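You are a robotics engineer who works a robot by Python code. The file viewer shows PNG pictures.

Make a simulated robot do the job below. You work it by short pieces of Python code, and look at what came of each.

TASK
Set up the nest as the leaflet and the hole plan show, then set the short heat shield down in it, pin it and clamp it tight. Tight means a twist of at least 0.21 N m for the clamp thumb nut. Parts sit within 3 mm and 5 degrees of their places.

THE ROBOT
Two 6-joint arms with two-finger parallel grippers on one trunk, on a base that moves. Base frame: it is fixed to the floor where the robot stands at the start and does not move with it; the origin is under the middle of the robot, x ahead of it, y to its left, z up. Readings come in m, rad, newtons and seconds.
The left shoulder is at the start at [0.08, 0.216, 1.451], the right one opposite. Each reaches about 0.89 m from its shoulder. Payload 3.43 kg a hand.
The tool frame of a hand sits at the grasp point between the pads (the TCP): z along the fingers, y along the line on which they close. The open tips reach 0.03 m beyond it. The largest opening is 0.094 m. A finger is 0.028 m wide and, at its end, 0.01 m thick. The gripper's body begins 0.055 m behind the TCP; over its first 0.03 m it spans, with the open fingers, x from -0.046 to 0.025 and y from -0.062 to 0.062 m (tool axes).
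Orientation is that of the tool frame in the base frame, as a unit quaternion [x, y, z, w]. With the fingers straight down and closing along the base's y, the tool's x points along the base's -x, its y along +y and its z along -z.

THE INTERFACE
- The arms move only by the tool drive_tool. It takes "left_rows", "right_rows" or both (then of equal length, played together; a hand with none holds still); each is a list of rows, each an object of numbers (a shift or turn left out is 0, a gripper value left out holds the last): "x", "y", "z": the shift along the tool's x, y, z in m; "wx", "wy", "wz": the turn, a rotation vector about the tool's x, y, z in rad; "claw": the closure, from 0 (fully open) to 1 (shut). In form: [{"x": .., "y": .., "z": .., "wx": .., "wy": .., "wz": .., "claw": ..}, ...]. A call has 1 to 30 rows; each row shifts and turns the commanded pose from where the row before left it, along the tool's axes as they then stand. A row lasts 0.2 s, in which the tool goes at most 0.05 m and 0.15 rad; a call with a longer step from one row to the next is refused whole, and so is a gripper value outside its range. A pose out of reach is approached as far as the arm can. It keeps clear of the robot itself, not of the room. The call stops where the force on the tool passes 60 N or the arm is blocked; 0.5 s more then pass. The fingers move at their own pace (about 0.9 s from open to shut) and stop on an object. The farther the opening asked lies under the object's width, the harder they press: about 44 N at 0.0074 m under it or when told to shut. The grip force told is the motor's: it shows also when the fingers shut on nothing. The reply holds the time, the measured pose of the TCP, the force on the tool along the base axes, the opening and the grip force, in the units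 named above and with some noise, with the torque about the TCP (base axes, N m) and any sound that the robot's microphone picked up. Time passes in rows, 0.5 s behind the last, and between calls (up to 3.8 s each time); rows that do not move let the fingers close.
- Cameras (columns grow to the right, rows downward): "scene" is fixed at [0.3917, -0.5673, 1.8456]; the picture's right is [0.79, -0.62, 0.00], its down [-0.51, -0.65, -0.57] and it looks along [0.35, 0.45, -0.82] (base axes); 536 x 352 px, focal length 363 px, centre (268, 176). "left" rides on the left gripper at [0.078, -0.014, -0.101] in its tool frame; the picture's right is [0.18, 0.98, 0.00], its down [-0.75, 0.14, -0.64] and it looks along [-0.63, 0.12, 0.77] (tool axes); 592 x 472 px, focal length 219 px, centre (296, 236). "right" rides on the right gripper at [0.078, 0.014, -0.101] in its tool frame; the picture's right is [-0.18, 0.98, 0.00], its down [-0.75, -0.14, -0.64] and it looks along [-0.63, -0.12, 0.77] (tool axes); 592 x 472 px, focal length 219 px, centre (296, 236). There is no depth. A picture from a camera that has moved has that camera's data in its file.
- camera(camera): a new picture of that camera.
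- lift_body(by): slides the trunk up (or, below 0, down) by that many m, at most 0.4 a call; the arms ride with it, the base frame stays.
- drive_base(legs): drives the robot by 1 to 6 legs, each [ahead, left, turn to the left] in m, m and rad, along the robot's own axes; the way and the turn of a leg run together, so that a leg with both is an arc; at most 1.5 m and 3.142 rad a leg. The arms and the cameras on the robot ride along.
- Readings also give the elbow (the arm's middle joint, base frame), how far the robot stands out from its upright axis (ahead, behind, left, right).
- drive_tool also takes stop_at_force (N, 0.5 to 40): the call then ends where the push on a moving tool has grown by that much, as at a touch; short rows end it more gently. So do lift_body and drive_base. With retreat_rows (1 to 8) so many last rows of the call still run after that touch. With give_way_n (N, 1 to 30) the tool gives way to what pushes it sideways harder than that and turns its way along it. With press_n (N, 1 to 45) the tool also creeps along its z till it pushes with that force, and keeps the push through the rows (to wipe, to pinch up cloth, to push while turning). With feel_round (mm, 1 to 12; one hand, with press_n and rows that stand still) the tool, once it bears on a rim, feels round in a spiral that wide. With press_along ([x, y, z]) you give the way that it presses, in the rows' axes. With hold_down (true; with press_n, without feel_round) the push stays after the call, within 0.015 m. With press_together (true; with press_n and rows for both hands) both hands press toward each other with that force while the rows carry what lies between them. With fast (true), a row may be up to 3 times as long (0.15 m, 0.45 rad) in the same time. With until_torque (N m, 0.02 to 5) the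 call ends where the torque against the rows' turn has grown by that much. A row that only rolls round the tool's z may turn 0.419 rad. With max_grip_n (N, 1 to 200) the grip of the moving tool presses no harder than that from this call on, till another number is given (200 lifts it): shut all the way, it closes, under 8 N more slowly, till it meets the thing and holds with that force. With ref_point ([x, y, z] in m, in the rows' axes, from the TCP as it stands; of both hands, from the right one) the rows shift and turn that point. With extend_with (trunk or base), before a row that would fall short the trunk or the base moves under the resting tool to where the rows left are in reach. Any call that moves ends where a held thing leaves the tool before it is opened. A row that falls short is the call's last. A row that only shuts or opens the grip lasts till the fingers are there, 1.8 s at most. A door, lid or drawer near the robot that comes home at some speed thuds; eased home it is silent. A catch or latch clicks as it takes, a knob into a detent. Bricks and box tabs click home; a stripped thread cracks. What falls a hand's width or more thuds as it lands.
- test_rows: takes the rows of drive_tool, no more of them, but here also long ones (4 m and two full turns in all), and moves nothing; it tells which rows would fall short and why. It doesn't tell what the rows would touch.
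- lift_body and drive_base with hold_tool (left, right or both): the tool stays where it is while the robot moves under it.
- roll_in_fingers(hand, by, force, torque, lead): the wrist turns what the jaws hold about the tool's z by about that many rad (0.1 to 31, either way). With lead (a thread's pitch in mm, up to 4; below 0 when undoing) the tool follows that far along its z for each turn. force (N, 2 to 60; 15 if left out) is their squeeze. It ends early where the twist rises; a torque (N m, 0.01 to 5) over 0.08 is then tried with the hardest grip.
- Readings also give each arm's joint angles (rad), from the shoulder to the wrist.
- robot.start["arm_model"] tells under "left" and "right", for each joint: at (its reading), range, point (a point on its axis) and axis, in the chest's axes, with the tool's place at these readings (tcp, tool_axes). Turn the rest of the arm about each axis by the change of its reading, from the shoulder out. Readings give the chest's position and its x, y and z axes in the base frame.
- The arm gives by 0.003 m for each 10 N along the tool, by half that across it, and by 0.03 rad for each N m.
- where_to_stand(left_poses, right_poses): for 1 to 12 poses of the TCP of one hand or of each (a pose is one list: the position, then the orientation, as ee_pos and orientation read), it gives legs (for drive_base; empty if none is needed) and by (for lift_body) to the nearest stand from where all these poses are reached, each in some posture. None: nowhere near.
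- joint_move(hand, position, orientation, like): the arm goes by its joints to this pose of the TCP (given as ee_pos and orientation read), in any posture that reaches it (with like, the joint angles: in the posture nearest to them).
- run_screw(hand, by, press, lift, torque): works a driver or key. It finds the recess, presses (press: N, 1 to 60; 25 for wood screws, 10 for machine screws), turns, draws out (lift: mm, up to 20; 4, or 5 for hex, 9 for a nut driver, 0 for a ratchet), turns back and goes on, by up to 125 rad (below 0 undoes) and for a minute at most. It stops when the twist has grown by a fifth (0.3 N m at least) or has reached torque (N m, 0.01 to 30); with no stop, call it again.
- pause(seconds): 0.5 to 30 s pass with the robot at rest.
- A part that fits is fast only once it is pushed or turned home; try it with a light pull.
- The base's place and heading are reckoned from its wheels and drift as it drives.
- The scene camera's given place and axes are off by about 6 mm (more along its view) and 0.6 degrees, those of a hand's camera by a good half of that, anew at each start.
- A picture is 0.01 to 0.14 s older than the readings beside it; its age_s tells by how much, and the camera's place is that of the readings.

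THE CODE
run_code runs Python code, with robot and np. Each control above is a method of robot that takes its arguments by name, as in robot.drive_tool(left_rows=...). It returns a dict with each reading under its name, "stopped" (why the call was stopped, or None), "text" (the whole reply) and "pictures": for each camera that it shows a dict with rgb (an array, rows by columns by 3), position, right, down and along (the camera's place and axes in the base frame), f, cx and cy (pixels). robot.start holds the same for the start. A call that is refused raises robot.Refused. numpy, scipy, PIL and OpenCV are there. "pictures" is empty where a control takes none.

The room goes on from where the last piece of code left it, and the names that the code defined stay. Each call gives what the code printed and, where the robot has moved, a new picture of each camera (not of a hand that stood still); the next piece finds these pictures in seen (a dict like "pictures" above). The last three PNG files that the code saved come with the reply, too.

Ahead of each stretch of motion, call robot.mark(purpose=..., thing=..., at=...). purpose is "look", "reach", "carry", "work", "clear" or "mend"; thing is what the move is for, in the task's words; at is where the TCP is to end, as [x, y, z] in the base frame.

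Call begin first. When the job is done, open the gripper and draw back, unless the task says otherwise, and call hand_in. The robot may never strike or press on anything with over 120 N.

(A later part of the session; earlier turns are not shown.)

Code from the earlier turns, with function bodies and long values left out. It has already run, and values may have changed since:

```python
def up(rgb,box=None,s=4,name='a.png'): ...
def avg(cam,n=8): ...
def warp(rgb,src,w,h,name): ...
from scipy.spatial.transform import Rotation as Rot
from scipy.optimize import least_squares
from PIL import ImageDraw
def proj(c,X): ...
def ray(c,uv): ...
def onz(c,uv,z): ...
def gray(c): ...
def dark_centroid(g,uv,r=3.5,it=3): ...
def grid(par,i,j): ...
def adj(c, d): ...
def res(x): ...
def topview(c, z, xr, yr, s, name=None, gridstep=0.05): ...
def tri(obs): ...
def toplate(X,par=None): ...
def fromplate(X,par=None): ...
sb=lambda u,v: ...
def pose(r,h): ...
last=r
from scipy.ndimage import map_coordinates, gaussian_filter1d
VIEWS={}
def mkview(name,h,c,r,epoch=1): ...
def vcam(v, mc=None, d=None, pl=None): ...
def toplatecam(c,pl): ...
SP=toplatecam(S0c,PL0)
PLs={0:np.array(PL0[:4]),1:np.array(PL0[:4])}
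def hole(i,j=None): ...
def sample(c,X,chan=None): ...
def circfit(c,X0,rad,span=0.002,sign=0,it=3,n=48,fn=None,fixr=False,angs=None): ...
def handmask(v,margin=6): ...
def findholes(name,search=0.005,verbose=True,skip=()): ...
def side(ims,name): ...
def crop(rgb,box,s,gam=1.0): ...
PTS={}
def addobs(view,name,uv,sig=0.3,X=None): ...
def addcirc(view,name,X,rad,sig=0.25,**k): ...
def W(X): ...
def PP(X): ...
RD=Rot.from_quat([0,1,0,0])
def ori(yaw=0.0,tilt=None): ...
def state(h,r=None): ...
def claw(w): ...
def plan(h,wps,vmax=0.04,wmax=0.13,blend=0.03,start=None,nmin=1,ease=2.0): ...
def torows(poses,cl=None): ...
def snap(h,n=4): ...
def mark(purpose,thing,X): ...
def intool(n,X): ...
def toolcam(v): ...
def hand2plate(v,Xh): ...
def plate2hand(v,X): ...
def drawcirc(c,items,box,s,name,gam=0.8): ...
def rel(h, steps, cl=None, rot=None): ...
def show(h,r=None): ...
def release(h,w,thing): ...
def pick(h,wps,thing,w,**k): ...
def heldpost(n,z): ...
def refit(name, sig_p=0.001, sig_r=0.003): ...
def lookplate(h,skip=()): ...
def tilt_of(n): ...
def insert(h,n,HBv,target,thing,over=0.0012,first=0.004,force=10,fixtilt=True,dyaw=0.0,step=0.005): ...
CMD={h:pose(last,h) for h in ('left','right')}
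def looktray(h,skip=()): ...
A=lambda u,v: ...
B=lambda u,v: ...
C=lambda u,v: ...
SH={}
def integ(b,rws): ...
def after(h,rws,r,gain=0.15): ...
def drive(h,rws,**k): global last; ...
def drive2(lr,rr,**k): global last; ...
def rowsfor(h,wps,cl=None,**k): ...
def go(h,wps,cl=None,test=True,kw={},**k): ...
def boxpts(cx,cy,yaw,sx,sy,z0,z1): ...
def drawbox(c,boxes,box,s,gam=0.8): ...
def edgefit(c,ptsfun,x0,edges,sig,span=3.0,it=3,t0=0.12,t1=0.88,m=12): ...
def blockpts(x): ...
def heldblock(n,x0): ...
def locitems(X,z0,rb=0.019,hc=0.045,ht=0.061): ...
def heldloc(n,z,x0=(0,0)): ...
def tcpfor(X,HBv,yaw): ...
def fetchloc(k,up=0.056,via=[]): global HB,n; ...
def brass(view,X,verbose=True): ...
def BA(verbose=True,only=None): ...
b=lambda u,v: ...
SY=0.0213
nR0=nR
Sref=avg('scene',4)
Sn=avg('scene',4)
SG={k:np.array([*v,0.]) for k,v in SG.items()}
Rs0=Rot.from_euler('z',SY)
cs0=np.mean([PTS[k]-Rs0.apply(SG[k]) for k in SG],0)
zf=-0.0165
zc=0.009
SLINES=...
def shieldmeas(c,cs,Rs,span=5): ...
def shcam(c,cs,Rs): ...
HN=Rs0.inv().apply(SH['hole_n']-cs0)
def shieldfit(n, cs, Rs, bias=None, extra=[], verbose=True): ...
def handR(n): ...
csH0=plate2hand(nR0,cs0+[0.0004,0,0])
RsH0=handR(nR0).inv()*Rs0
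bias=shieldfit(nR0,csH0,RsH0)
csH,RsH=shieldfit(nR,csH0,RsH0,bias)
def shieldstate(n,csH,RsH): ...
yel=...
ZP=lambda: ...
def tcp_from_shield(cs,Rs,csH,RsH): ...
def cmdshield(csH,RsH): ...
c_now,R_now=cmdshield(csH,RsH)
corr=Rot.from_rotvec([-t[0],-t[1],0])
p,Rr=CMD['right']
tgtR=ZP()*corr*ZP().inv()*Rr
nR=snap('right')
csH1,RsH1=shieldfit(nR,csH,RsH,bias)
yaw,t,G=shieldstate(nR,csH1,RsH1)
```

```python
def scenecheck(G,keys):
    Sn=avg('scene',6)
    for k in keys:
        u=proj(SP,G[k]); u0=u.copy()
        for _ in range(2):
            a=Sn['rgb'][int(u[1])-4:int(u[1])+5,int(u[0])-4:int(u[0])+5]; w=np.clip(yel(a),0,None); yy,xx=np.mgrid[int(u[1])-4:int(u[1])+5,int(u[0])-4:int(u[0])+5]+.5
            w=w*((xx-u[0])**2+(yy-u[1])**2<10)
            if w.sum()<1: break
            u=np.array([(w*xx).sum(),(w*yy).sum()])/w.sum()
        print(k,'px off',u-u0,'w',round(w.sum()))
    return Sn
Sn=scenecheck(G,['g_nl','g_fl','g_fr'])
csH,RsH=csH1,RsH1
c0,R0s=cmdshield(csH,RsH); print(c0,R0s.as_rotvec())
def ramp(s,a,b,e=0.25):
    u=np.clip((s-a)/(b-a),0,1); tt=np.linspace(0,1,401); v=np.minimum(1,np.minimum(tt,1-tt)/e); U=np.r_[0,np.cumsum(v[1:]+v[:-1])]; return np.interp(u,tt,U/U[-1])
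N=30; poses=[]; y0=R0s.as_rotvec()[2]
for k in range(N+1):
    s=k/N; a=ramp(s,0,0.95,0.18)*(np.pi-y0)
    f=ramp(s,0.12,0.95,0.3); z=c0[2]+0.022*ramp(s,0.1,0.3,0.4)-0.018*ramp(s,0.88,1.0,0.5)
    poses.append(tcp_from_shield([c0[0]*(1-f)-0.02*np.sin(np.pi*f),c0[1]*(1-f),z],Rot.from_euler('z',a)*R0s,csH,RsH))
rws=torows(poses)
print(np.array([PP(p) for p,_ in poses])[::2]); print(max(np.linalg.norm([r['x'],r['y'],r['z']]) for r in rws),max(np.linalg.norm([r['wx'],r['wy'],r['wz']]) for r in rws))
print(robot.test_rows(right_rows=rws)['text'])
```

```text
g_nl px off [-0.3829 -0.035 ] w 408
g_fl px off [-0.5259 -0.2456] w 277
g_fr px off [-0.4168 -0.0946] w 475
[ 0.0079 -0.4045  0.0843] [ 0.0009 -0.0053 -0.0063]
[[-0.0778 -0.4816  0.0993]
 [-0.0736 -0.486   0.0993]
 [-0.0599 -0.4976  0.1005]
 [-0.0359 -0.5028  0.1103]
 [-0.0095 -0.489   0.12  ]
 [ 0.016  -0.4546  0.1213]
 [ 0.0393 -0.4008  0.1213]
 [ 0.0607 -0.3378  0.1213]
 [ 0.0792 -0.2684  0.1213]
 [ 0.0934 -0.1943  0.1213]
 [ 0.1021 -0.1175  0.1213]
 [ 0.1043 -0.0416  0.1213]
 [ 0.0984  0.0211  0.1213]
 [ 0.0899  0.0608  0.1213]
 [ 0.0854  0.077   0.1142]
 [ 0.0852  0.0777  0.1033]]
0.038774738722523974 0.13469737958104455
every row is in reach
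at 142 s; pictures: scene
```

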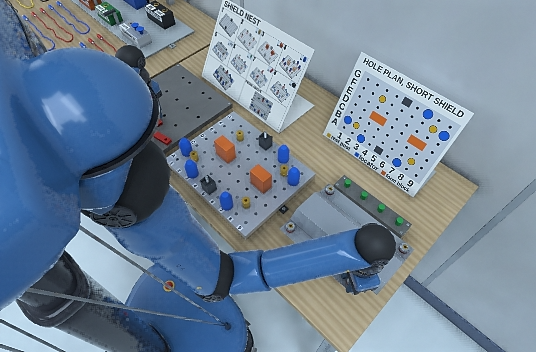

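```python
r=drive('right',rws)
nR=lookplate('right'); csH1,RsH1=shieldfit(nR,csH,RsH,bias); print('in-hand change',(RsH1*RsH.inv()).as_rotvec()); yaw,t,G=shieldstate(nR,csH1,RsH1)
Sn=scenecheck(G,['g_nl','g_fl','g_fr'])
up(Sn['rgb'],(160,100,330,250),8,'a.png')
```

```text
right t=148.3 p [0.0865 0.0768 0.1041] yaw 2.5899 tilt [-0.0118  0.0147] F [ 0.  -0.6 -0.6] T [0.36 0.08 0.08] w 0.0209 g 44.1 chestz 1.4862 stop: None
    meas-cmd [ 1.3 -0.9  0.8 10.9  4.7 -0.2]
R43 refit 5 [ 0.0002 -0.0004  0.0008 -0.0005 -0.0003 -0.0003] rms 0.19
code54:17: RuntimeWarning: invalid value encountered in divide
  out.append((nm,X,u+nrm*(w@ds)/w.sum(),nrm))
Traceback (most recent call last):
  File "code57", line 3, in <module>
    nR=lookplate('right'); csH1,RsH1=shieldfit(nR,csH,RsH,bias); print('in-hand change',(RsH1*RsH.inv()).as_rotvec()); yaw,t,G=shieldstate(nR,csH1,RsH1)
                                     ~~~~~~~~~^^^^^^^^^^^^^^^^^
  File "code54", line 37, in shieldfit
    r=least_squares(res,np.zeros(6),loss='soft_l1',x_scale=0.001); e,cs,Rs=res(r.x,True)
ValueError: Residuals are not finite in the initial point.
at 148 s; pictures: scene, right
```

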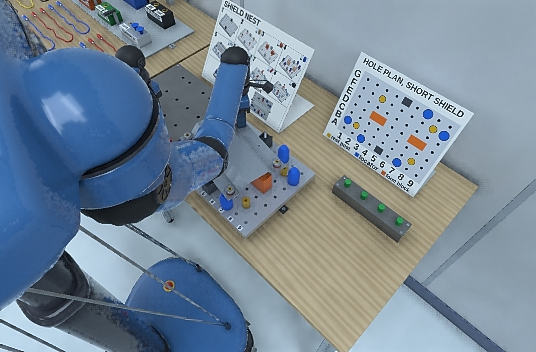

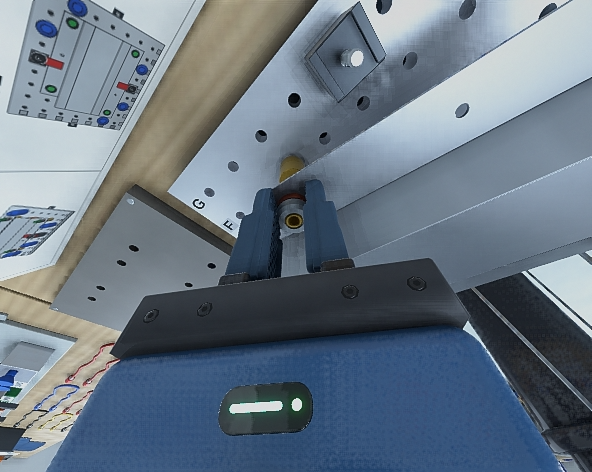

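```python
Sn=avg('scene',8); nL=snap('left')
up(Sn['rgb'],(180,110,320,240),10,'a.png')
up(VIEWS[nR]['rgb'],(240,0,592,330),4,'b.png')
print(last['text'])
```

```text
clock: 148.3
left_ee_pos: [0.5928, 0.2981, 1.0119]
left_orientation: [0.593, 0.805, 0.0, -0.001]
left_contact_force: [-0.2, -0.3, 0.1]
left_wrist_torque: [0.02, -0.01, 0.01]
left_grip_width: 0.0399
left_grasp_force: 0.1
left_joint angles: [0.358, -0.162, 0.0, 2.147, -0.002, -1.988, -1.761]
left_elbow: [0.321, 0.1533, 1.1243]
right_ee_pos: [0.8055, 0.1133, 1.0152]
right_orientation: [0.977, -0.212, -0.005, 0.008]
right_contact_force: [0.1, -0.6, -0.6]
right_wrist_torque: [0.35, 0.12, 0.08]
right_grip_width: 0.0209
right_grasp_force: 44.1
right_joint angles: [-0.616, 0.613, 0.0, 1.107, -0.003, -1.74, -1.965]
right_elbow: [0.5709, -0.1021, 1.211]
right joints allow a turn about the tool's z of: [4.887, -1.047]
trunk travel left (down, up): [-0.818, 0.022]
robot x, y, heading: [0.2914, -0.0561, 0.132]
stands out: [0.618, 0.403, 0.416, 0.351]
chest position: [0.2922, -0.06, 1.4862]
chest axes: [[0.9913, 0.1315, -0.0004], [-0.1315, 0.9913, 0.0002], [0.0004, -0.0002, 1.0]]
at 148 s; pictures: a.png, b.png
```

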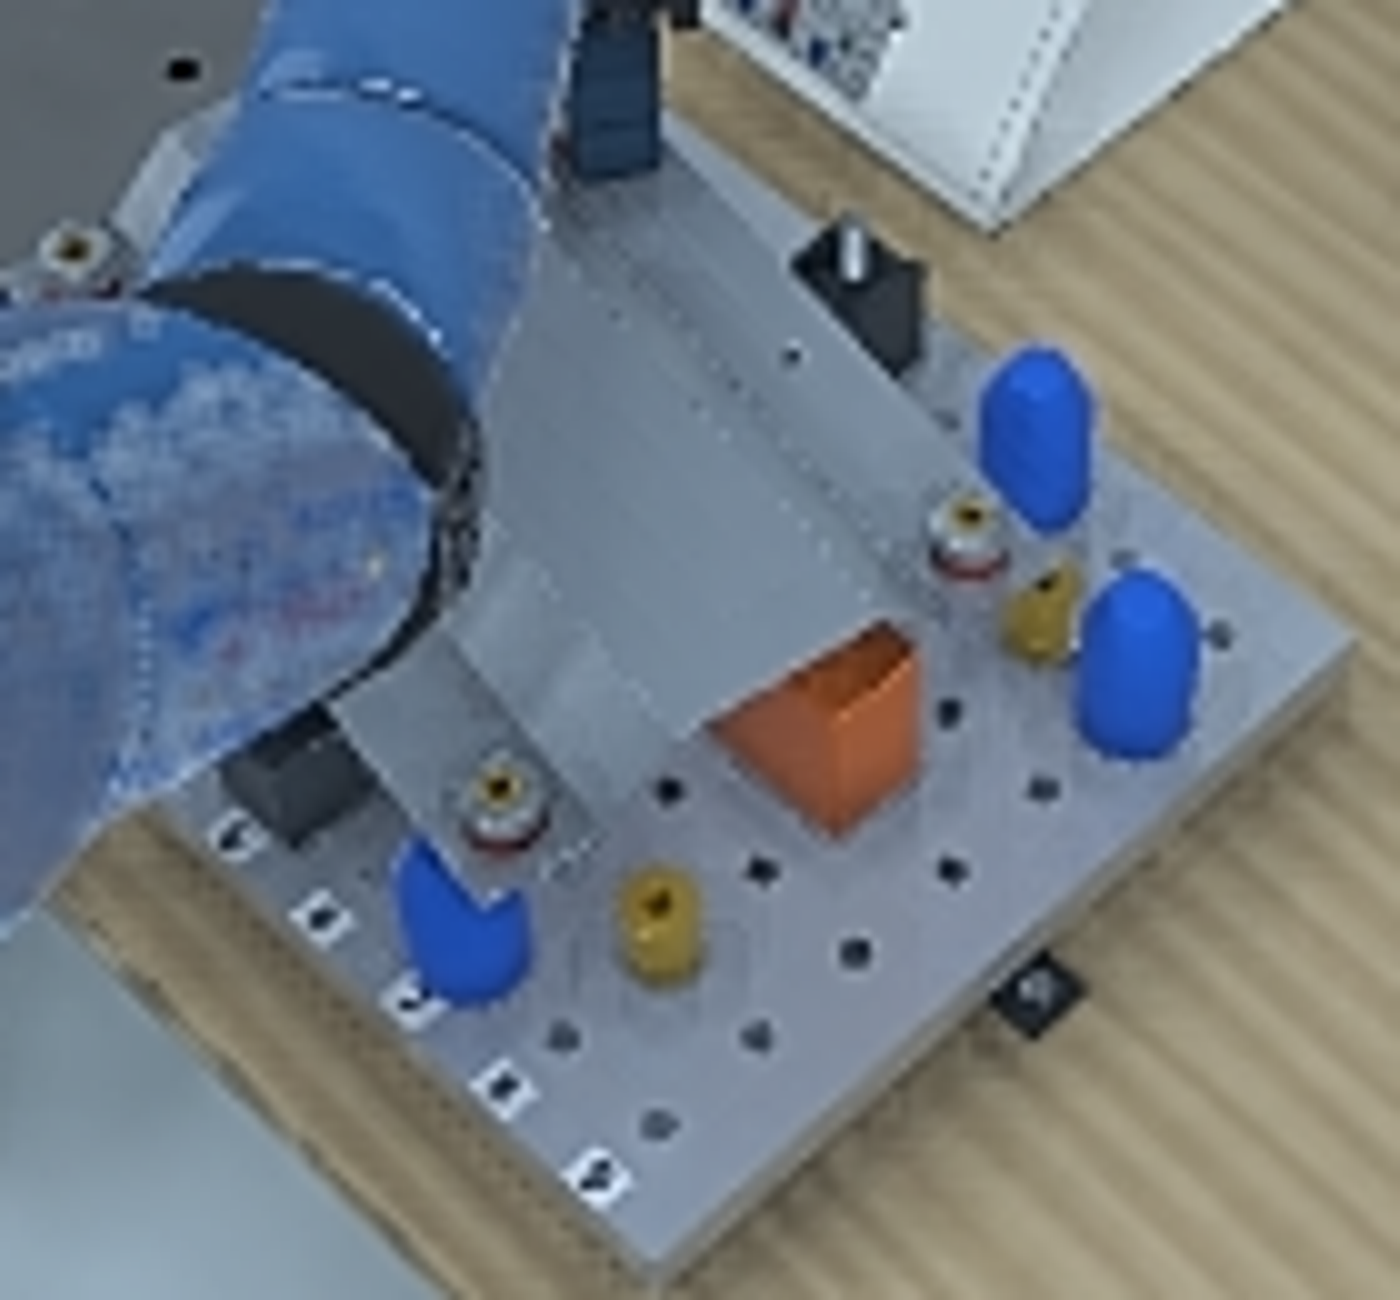

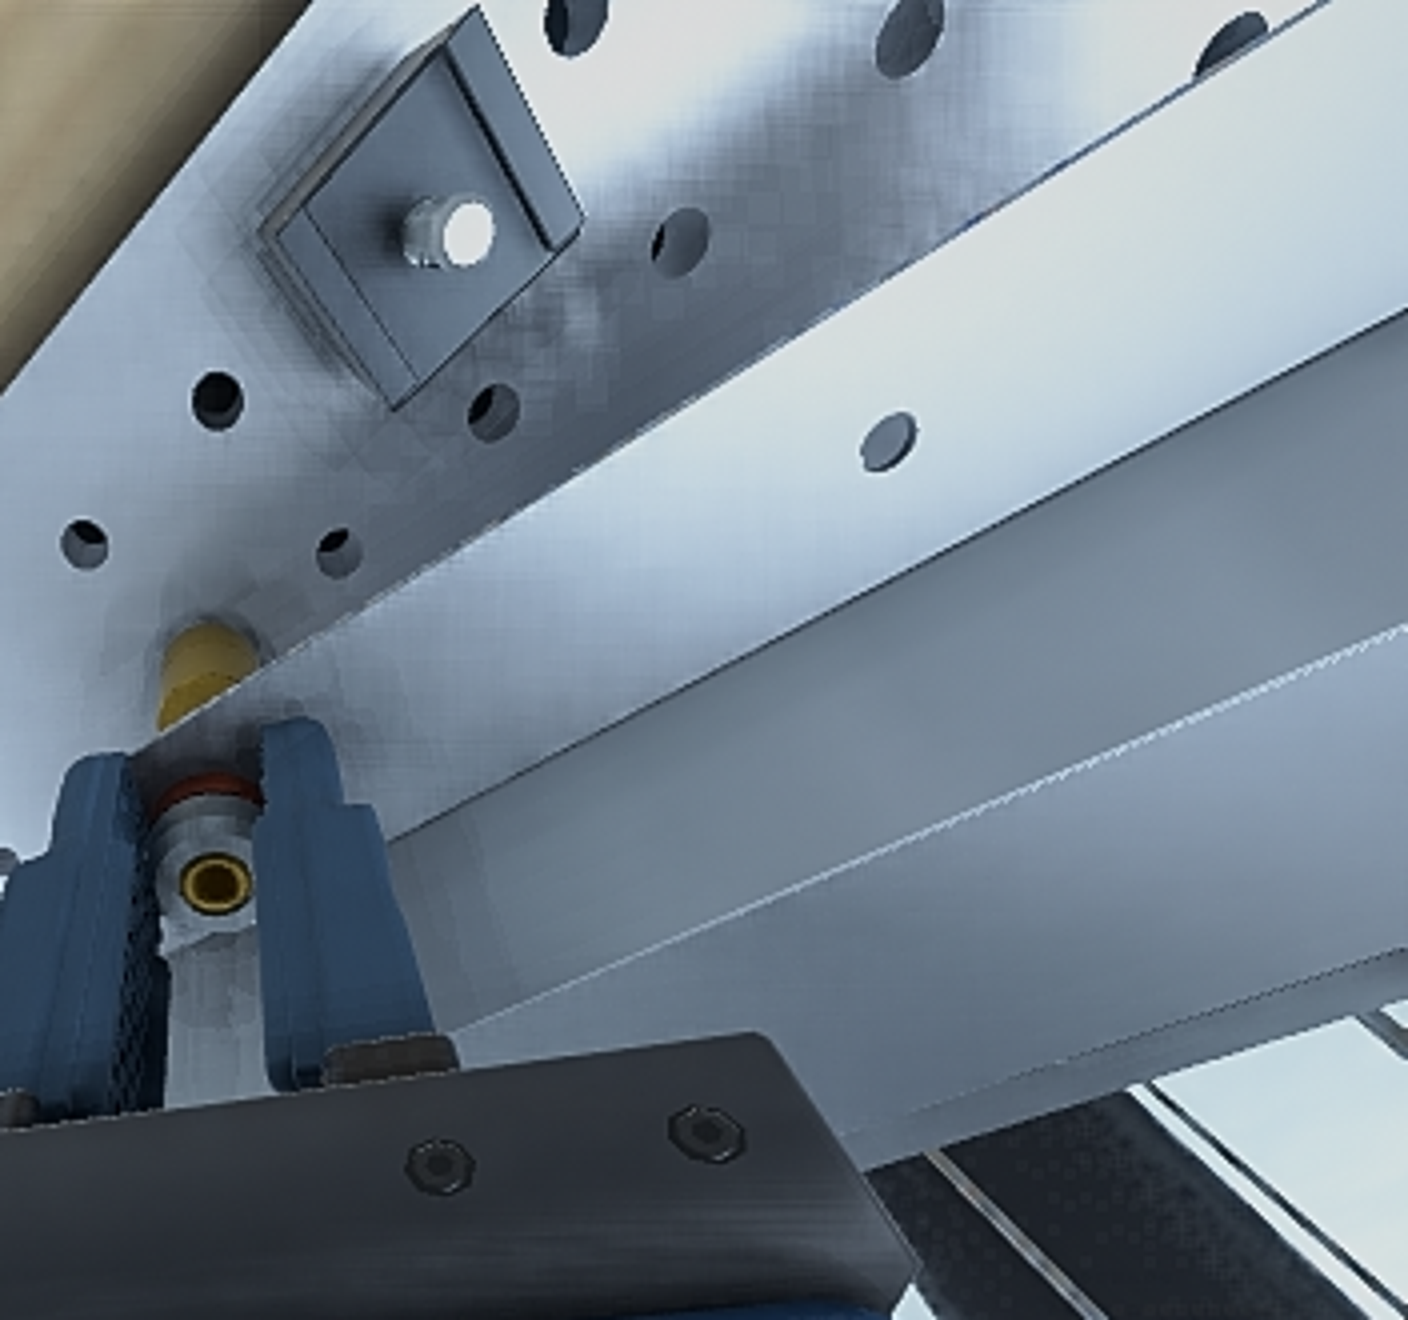

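```python
def fitworld(n,obsS,obsR,x0):
    c=vcam(n)
    def res(x):
        Rs=Rot.from_rotvec([x[3],x[4],0])*Rot.from_euler('z',x[5])
        return np.r_[np.concatenate([(proj(SP,x[:3]+Rs.apply(X))-u)/0.3 for X,u in obsS]),np.concatenate([(proj(c,x[:3]+Rs.apply(X))-u)/0.4 for X,u in obsR])]
    r=least_squares(res,x0,x_scale=0.001); x=r.x; print('fit',x,'res',np.round(r.fun,1),'sd',np.sqrt(np.diag(np.linalg.inv(r.jac.T@r.jac))))
    return x[:3],Rot.from_rotvec([x[3],x[4],0])*Rot.from_euler('z',x[5])
s_=lambda u,v:np.array([180+u/10,110+v/10]); r_=lambda u,v:np.array([240+u/4,v/4])
HNm=np.array([-0.08,0.03,zf])
cw,Rw=fitworld(nR,[(SG['g_nl'],s_(970,515)),(SG['g_fl'],s_(499,787)),(SG['g_fr'],s_(72,249)),(HNm,s_(791,355))],[(HNm,r_(889,441)-[-1.0,0.3]),(SG['g_nr'],r_(216,884))],np.array([0,0,0.085,0,0,2.95]))
csH1=plate2hand(nR,cw); RsH1=handR(nR).inv()*Rw
yaw,t,G=shieldstate(nR,csH1,RsH1)
def shieldmeas(c,cs,Rs,span=5):
    out=[]
    for nm,(a,b,kind) in SLINES.items():
        for s in np.linspace(0,1,14):
            X=np.array(a)*(1-s)+np.array(b)*s; u=proj(c,cs+Rs.apply(X)); t=proj(c,cs+Rs.apply(X+[0,0.002,0]))-u; t/=np.linalg.norm(t); nrm=np.array([-t[1],t[0]])
            if not(4<u[0]<588 and 4<u[1]<468): continue
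            ds=np.linspace(-span,span,41); Q=u+ds[:,None]*nrm-.5
            sm=np.mean([np.stack([map_coordinates(c['rgb'][...,ch],[Q[:,1]+o*t[1],Q[:,0]+o*t[0]],order=1,mode='nearest') for ch in range(3)],-1) for o in range(-3,4)],0)
            gr=np.linalg.norm(gaussian_filter1d(sm,2,axis=0,order=1,mode='nearest'),axis=1) if kind=='edge' else gaussian_filter1d(sm.mean(1),2,order=2,mode='nearest')
            w=np.clip(gr-0.6*gr.max(),0,None)*(np.abs(np.arange(41)-gr.argmax())<=5)
            if w.sum()>1e-6: out.append((nm,X,u+nrm*(w@ds)/w.sum(),nrm))
    return out
def drawshield(c,cs,Rs,box,s,name):
    im=crop(c['rgb'],box,s,0.9); d=ImageDraw.Draw(im)
    Ls=[([x,-0.14 if x>-0.07 else -0.10,z],[x,0.14,z]) for x,z in[(-0.1,zf),(-0.06,zf),(-0.035,zc),(0.035,zc),(0.06,zf),(0.1,zf)]]
    Pn=[np.linspace(a,b,40) for a,b in Ls]; a=np.linspace(0,6.283,16)
    for X,rad in [(SG[k],0.0058) for k in SG]+[(HNm,0.003)]: Pn.append(X+rad*np.stack([np.cos(a),np.sin(a),0*a],1))
    for u,v in (proj(c,cs+Rs.apply(np.concatenate(Pn)))-box[:2])*s: d.ellipse([u-1.3,v-1.3,u+1.3,v+1.3],fill='red')
    im.save(name)
drawshield(vcam(nR),cw,Rw,(240,0,592,330),4,'a.png')
print('in-hand change',(RsH1*RsH.inv()).as_rotvec())
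for k,X in [('A7',hole('A7')),('A3',hole('A3')),('B1',hole('B1')),('A5',hole('A5')),('G7',hole('G7')),('F9',hole('F9'))]: print(k,Rw.inv().apply(X+[0,0,0.061 if k!='A5' else 0.066]-cw))
```

```text
fit [-0.0102  0.0131  0.0908 -0.0055  0.0133  2.9789] res [ 0.5  0.2  0.7  0.1  1.3 -0.1  0.6  0.5  0.1  0.8 -0.3 -0.1] sd [0.0002 0.0003 0.0005 0.0048 0.0077 0.0031]
shield yaw 2.9788 tilt [-0.0055  0.0133] {'g_nl': array([ 0.0493, -0.1183,  0.0907]), 'g_nr': array([0.0816, 0.0791, 0.0892]), 'g_fl': array([-0.1086, -0.0923,  0.0927]), 'g_fr': array([-0.0697,  0.1445,  0.0909])}
in-hand change [ 0.0131  0.0022 -0.1612]
A7 [ 0.0928  0.1094 -0.0318]
A3 [ 0.1188 -0.0485 -0.0309]
B1 [ 0.0923 -0.1339 -0.0299]
A5 [ 0.1059  0.0305 -0.0263]
G7 [-0.144   0.0706 -0.0286]
F9 [-0.1175  0.156  -0.0296]
at 148 s; pictures: a.png
```

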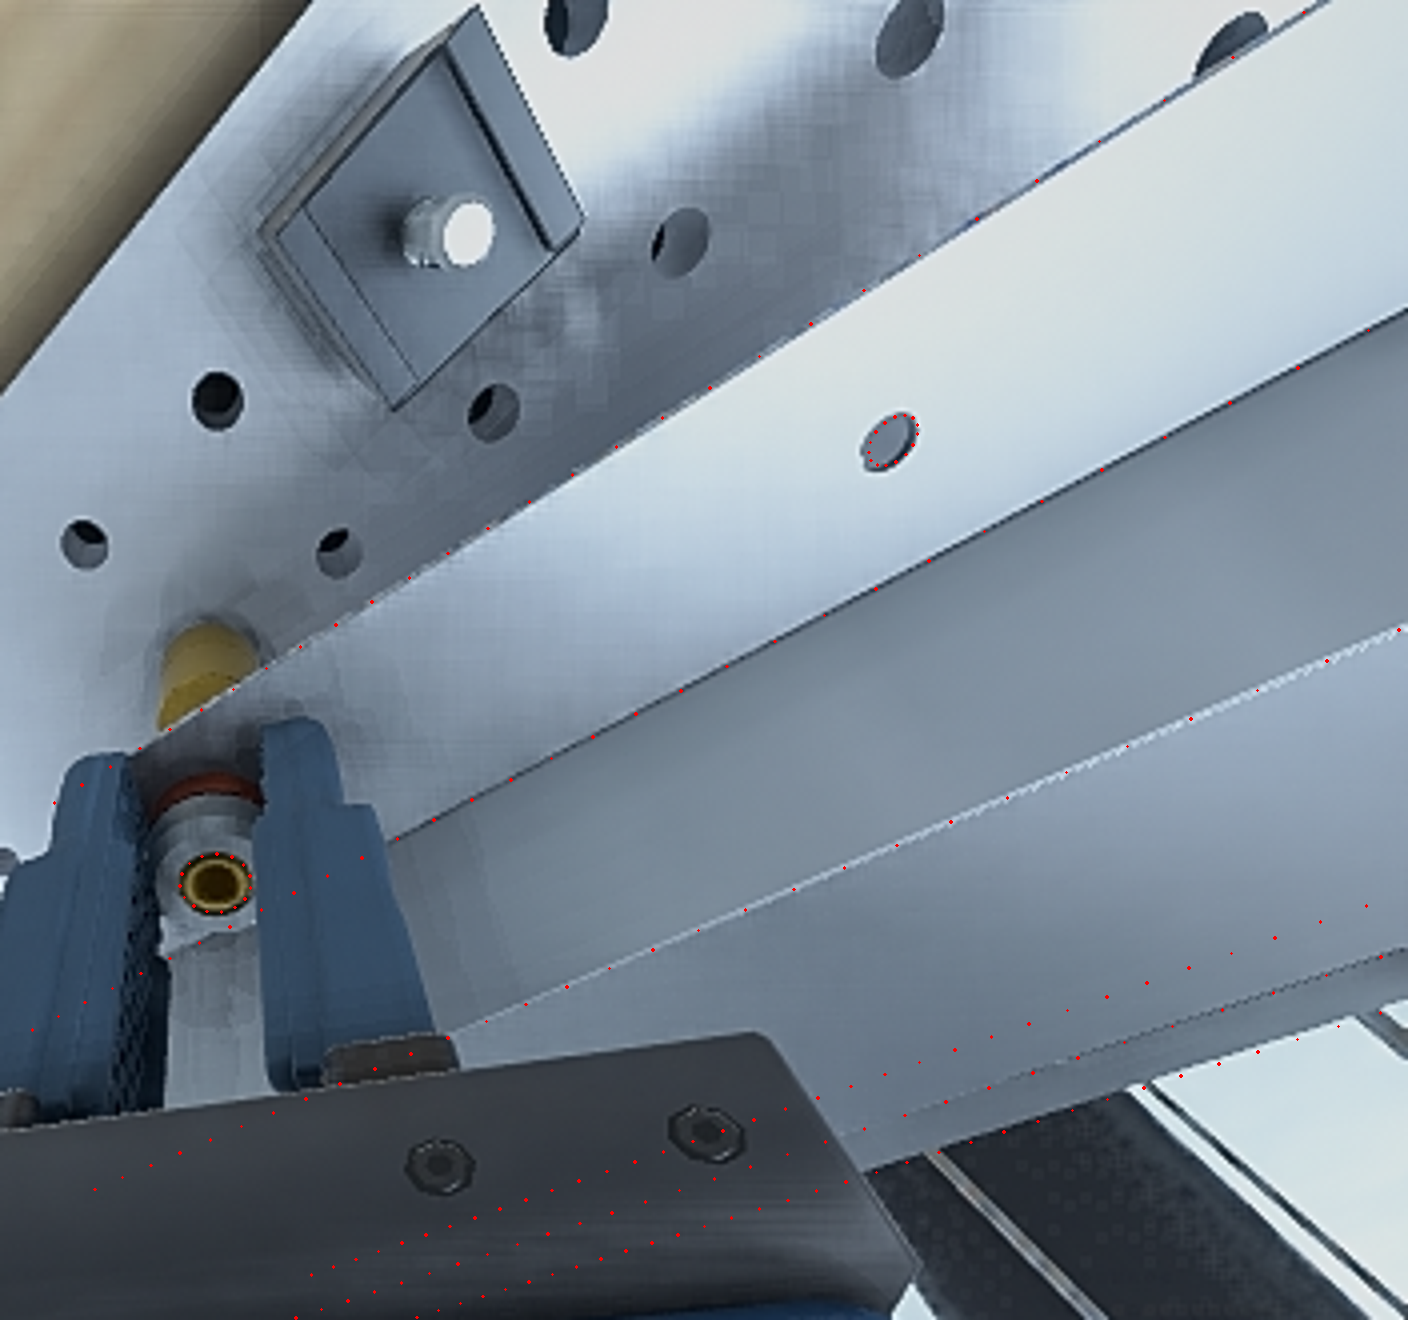

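```python
def splitR(Rr):
    M=Rr.as_matrix(); y=np.arctan2(M[1,0],M[0,0]); return y,(Rr*Rot.from_euler('z',-y)).as_rotvec()
y_old,t_old=splitR(RsH); y_new,t_new=splitR(RsH1); print(y_old,t_old,y_new,t_new)
gH=csH1+RsH1.apply(SG['g_nr']); print('grommet in hand',gH)
RsH=Rot.from_rotvec(t_old)*Rot.from_euler('z',y_new); csH=gH-RsH.apply(SG['g_nr'])
c0,R0s=cmdshield(csH,RsH); y0,t0=splitR(R0s); g0=c0+R0s.apply(SG['g_nr']); print('cmd shield',y0,t0,g0)
tsag=np.array([-0.001,-0.003,0])   # arm's give under the torque, as seen before, turned by half a turn
poses=[CMD['right']]
for s,dz in zip([0,0,0.1,0.3,0.55,0.8,0.95,1.0],[0.003,0.006,0.007,0.007,0.007,0.007,0.007,0.007]):
    Rs=Rot.from_rotvec(t0*(1-s)-tsag*s)*Rot.from_euler('z',y0+s*(np.pi-y0)); g=g0+[0,0,dz]+s*(np.array([0.08,0.08,0])-G['g_nr']*[1,1,0])
    poses.append(tcp_from_shield(g-Rs.apply(SG['g_nr']),Rs,csH,RsH))
mark('mend','short heat shield',PP(poses[-1][0]))
r=drive('right',torows(poses)+[{'x':0}]*2)
nR=lookplate('right'); 
try:
    csH1,RsH1=shieldfit(nR,csH,RsH,bias); print('in-hand change',(RsH1*RsH.inv()).as_rotvec())
except Exception as ex: print(ex); csH1,RsH1=csH,RsH
yaw,t,G=shieldstate(nR,csH1,RsH1)
Sn=scenecheck(G,['g_nl','g_fl','g_fr'])
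up(Sn['rgb'],(180,110,320,240),10,'a.png')
drawshield(toolcam(nR),csH1,RsH1,(240,0,592,330),4,'b.png')
```

```text
0.5515169050398109 [-0.0211 -0.0073  0.0001] 0.39030856419754734 [-0.0087 -0.0028  0.    ]
grommet in hand [ 0.0055 -0.     -0.0158]
cmd shield 2.9803539792034184 [0.0008 0.006  0.    ] [0.0805 0.0801 0.0876]
right t=150.9 p [0.0852 0.0792 0.1107] yaw 2.7466 tilt [-0.0232  0.0062] F [-0.3  0.  -3.1] T [ 0.24 -0.25 -0.02] w 0.0209 g 44.1 chestz 1.4861 stop: None
    meas-cmd [ 1.2 -0.1  0.3 -2.   1.8 -4.8]
R45 refit 7 [-0.0001  0.0001  0.0004 -0.0007  0.0004 -0.0012] rms 0.19
sd [0.0003 0.0002 0.0005 0.0044 0.0041 0.0031] {'nout': np.float64(-0.56), 'fout': np.float64(0.04), 'nbase': np.float64(-0.11), 'fcrown': np.float64(0.1), 'ncrown': np.float64(0.89), 'h': array([-0.06,  0.09]), 'g': array([ 0.16, -0.09])}
in-hand change [-0.0014  0.0014 -0.01  ]
shield yaw 3.1271 tilt [-0.0006  0.0031] {'g_nl': array([ 0.0777, -0.1196,  0.0968]), 'g_nr': array([0.0806, 0.0804, 0.0967]), 'g_fl': array([-0.0823, -0.1173,  0.0973]), 'g_fr': array([-0.0788,  0.1227,  0.0971])}
g_nl px off [ 0.017  -0.5202] w 226
g_fl px off [ 0.3208 -0.0424] w 260
g_fr px off [0. 0.] w 0
at 151 s; pictures: scene, right, a.png, b.png
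```

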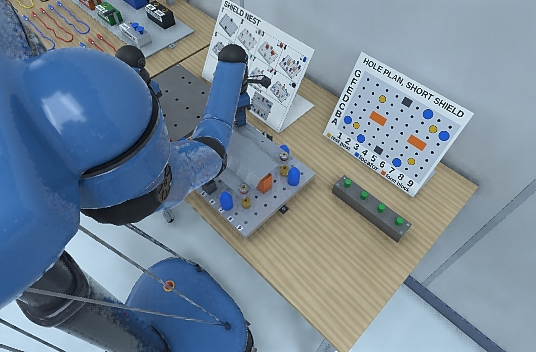

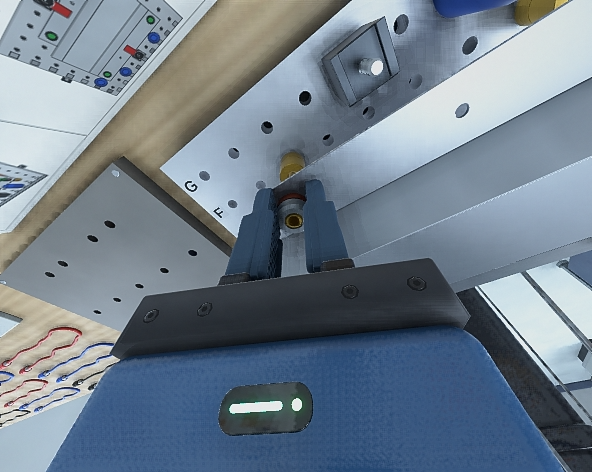

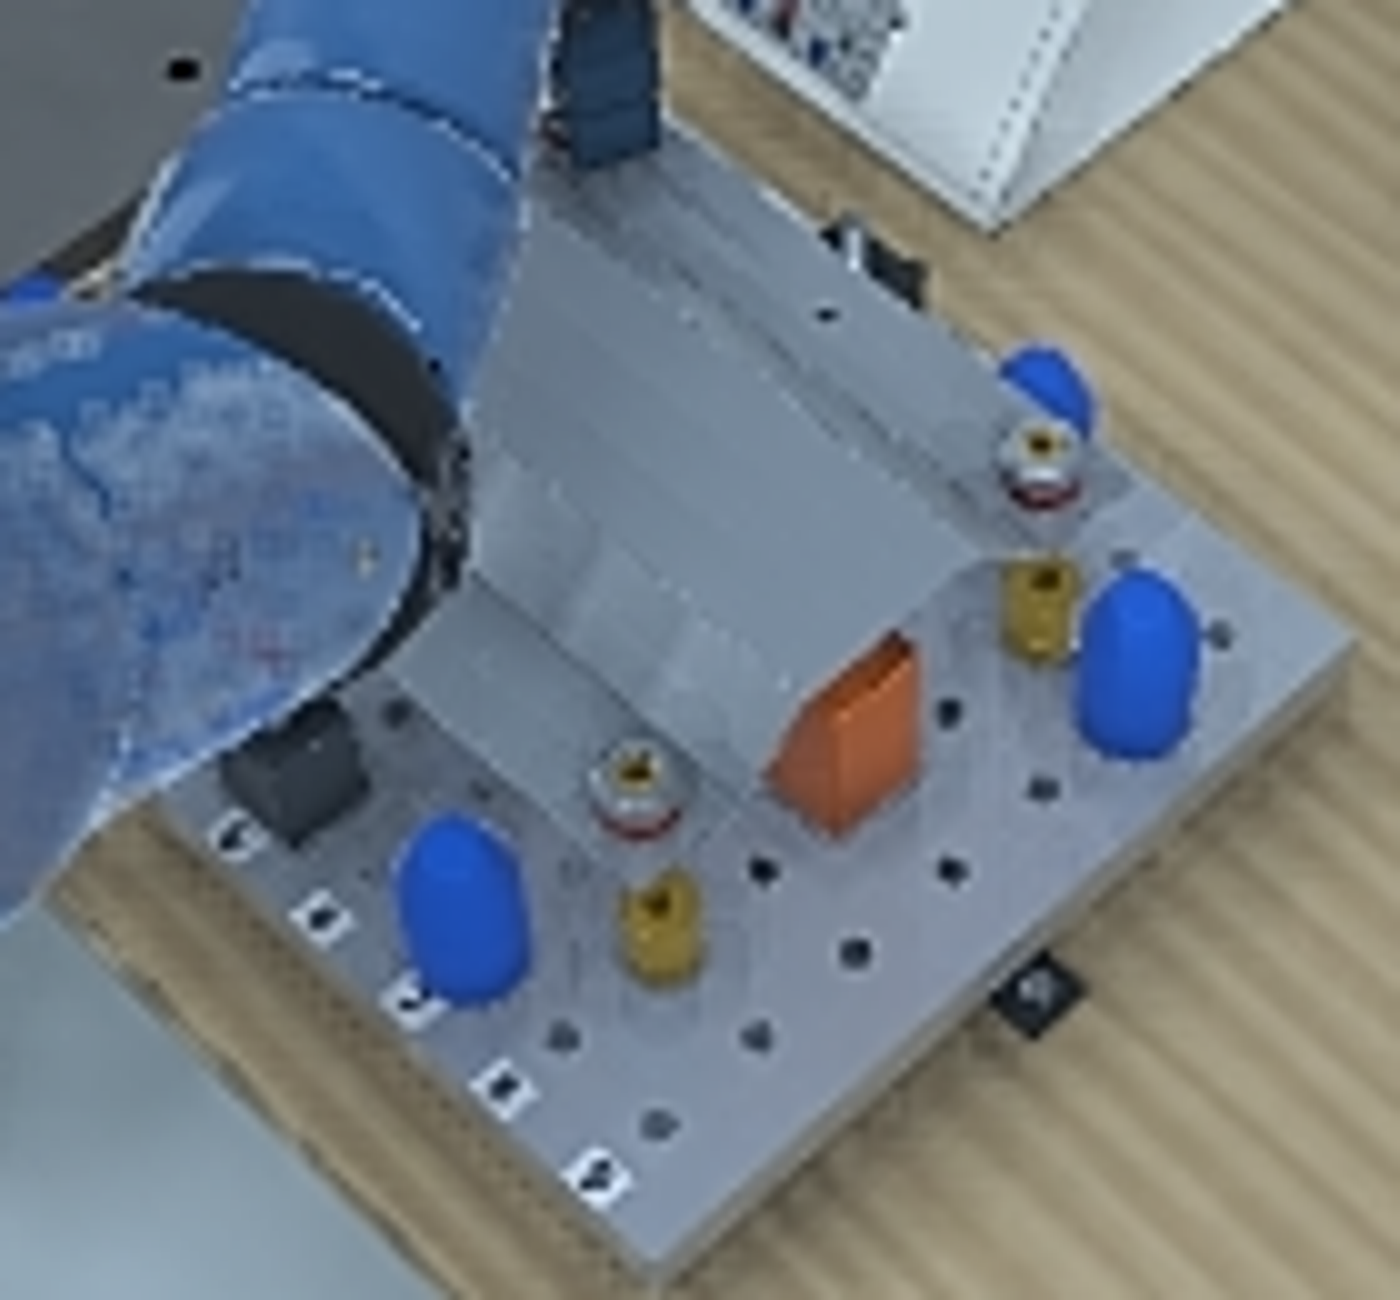

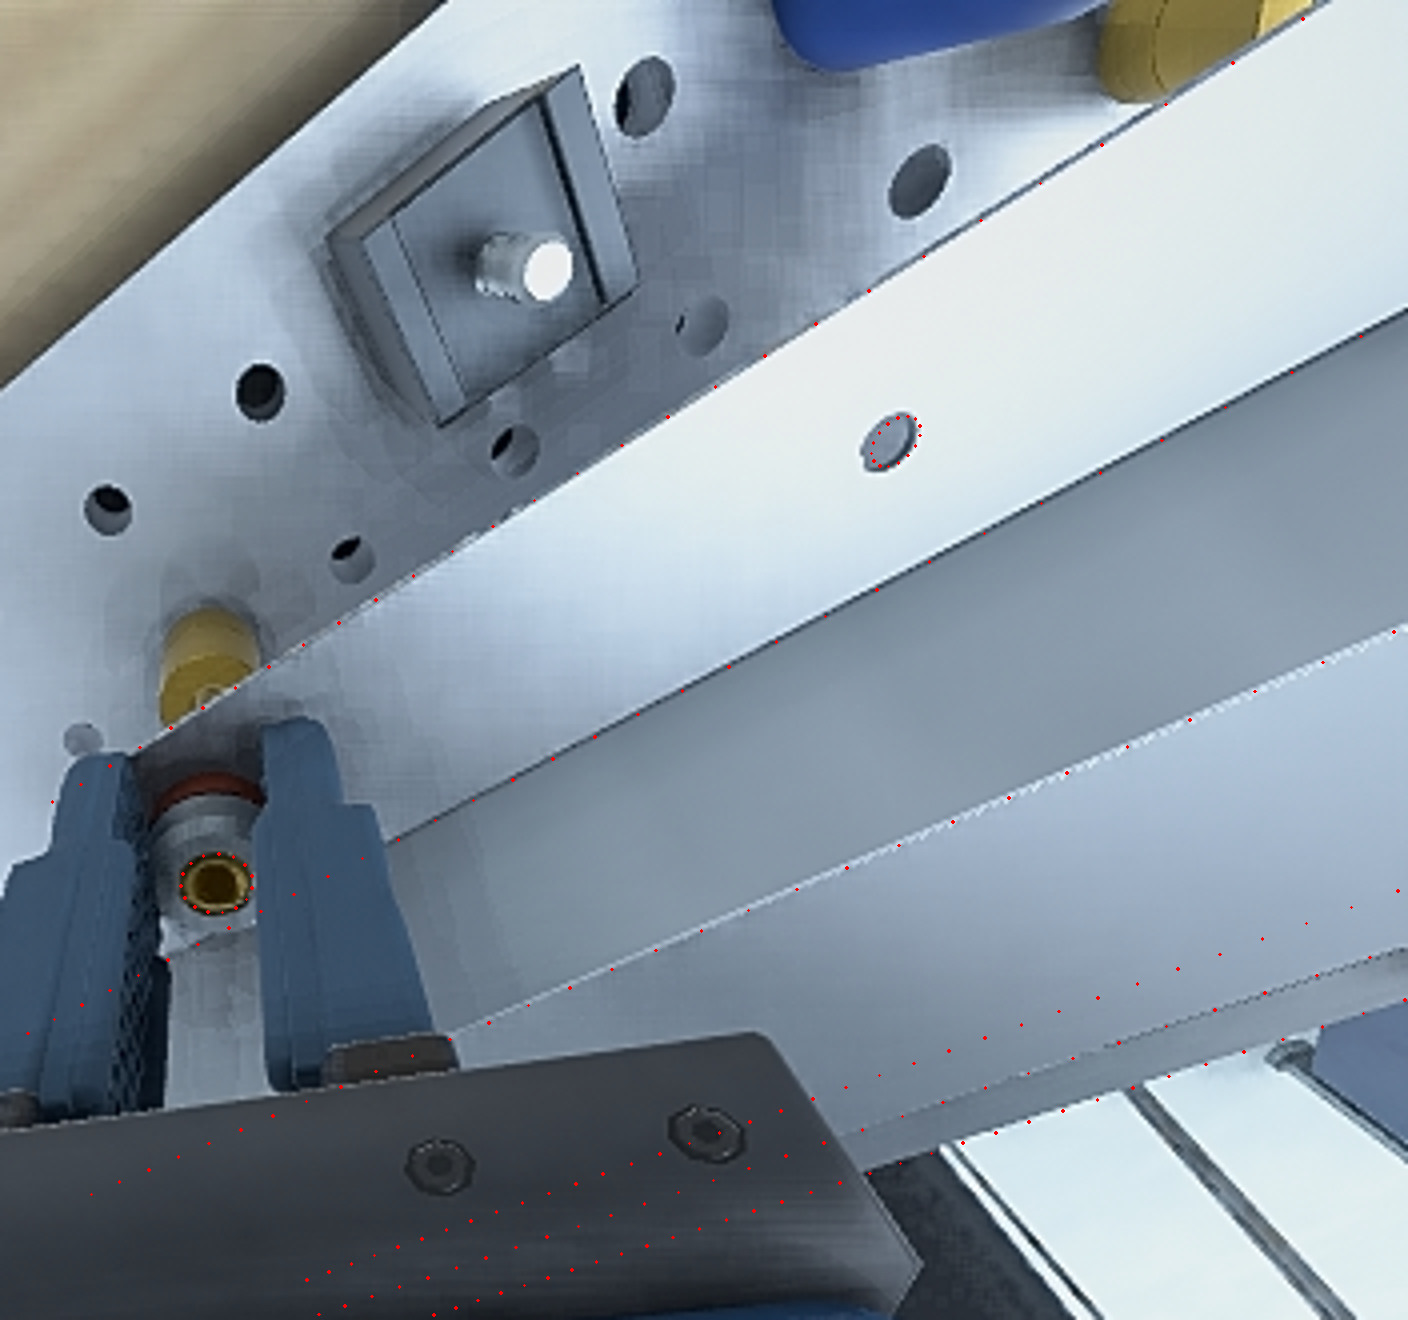

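```python
mark('carry','short heat shield',np.array([0.085,0.078,0.074]))
r=drive('right',rel('right',[(-0.0003,-0.0002,-0.003,0,0,0.004),(-0.0003,-0.0002,-0.004,0,0,0.004)]+[(0,0,-0.005)]*5+[(0,0,-0.003)]*2+[(0,0,-0.002)]+[(0,0,0)]*2),stop_at_force=5)
nR=lookplate('right'); 
csH2,RsH2=shieldfit(nR,csH1,RsH1,bias); print('in-hand change',(RsH2*RsH1.inv()).as_rotvec())
yaw,t,G=shieldstate(nR,csH2,RsH2)
Sn=scenecheck(G,['g_nl','g_fl'])
up(Sn['rgb'],(180,110,320,240),10,'a.png')
drawshield(toolcam(nR),csH2,RsH2,(240,0,592,330),4,'b.png')
```

```text
right t=153.6 p [0.0842 0.0801 0.0743] yaw 2.7525 tilt [-0.0213  0.0056] F [ 0.7 -0.1 -1.5] T [ 0.28 -0.28 -0.01] w 0.0209 g 44.1 chestz 1.4861 stop: stopped in row 11 (right hand): the force on the tool changed by as much as was asked; the commanded pose now lies on the row's line, as far along as the tool got
    ["stopped in row 11 (right hand): the force on the tool changed by as much as was asked; the commanded pose now lies on the row's line, as far along as the tool got"]
    meas-cmd [ 0.8  1.2  3.9 -0.   1.4 -6.8]
R46 refit 5 [ 0.0004 -0.0007  0.0008  0.     -0.0004  0.0011] rms 0.21
sd [0.0003 0.0002 0.0005 0.0044 0.0041 0.003 ] {'nout': np.float64(-0.5), 'fout': np.float64(-0.04), 'nbase': np.float64(-0.11), 'fcrown': np.float64(0.01), 'ncrown': np.float64(0.89), 'h': array([-0.08,  0.04]), 'g': array([ 0.19, -0.05])}
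in-hand change [-0.0011 -0.0024 -0.0011]
shield yaw 3.1352 tilt [0.0039 0.0042] {'g_nl': array([ 0.0788, -0.1196,  0.0599]), 'g_nr': array([0.0801, 0.0804, 0.0607]), 'g_fl': array([-0.0812, -0.1186,  0.0606]), 'g_fr': array([-0.0797,  0.1214,  0.0615])}
g_nl px off [-0.1036 -0.6537] w 136
g_fl px off [ 0.3946 -0.2971] w 291
at 154 s; pictures: scene, right, a.png, b.png
```

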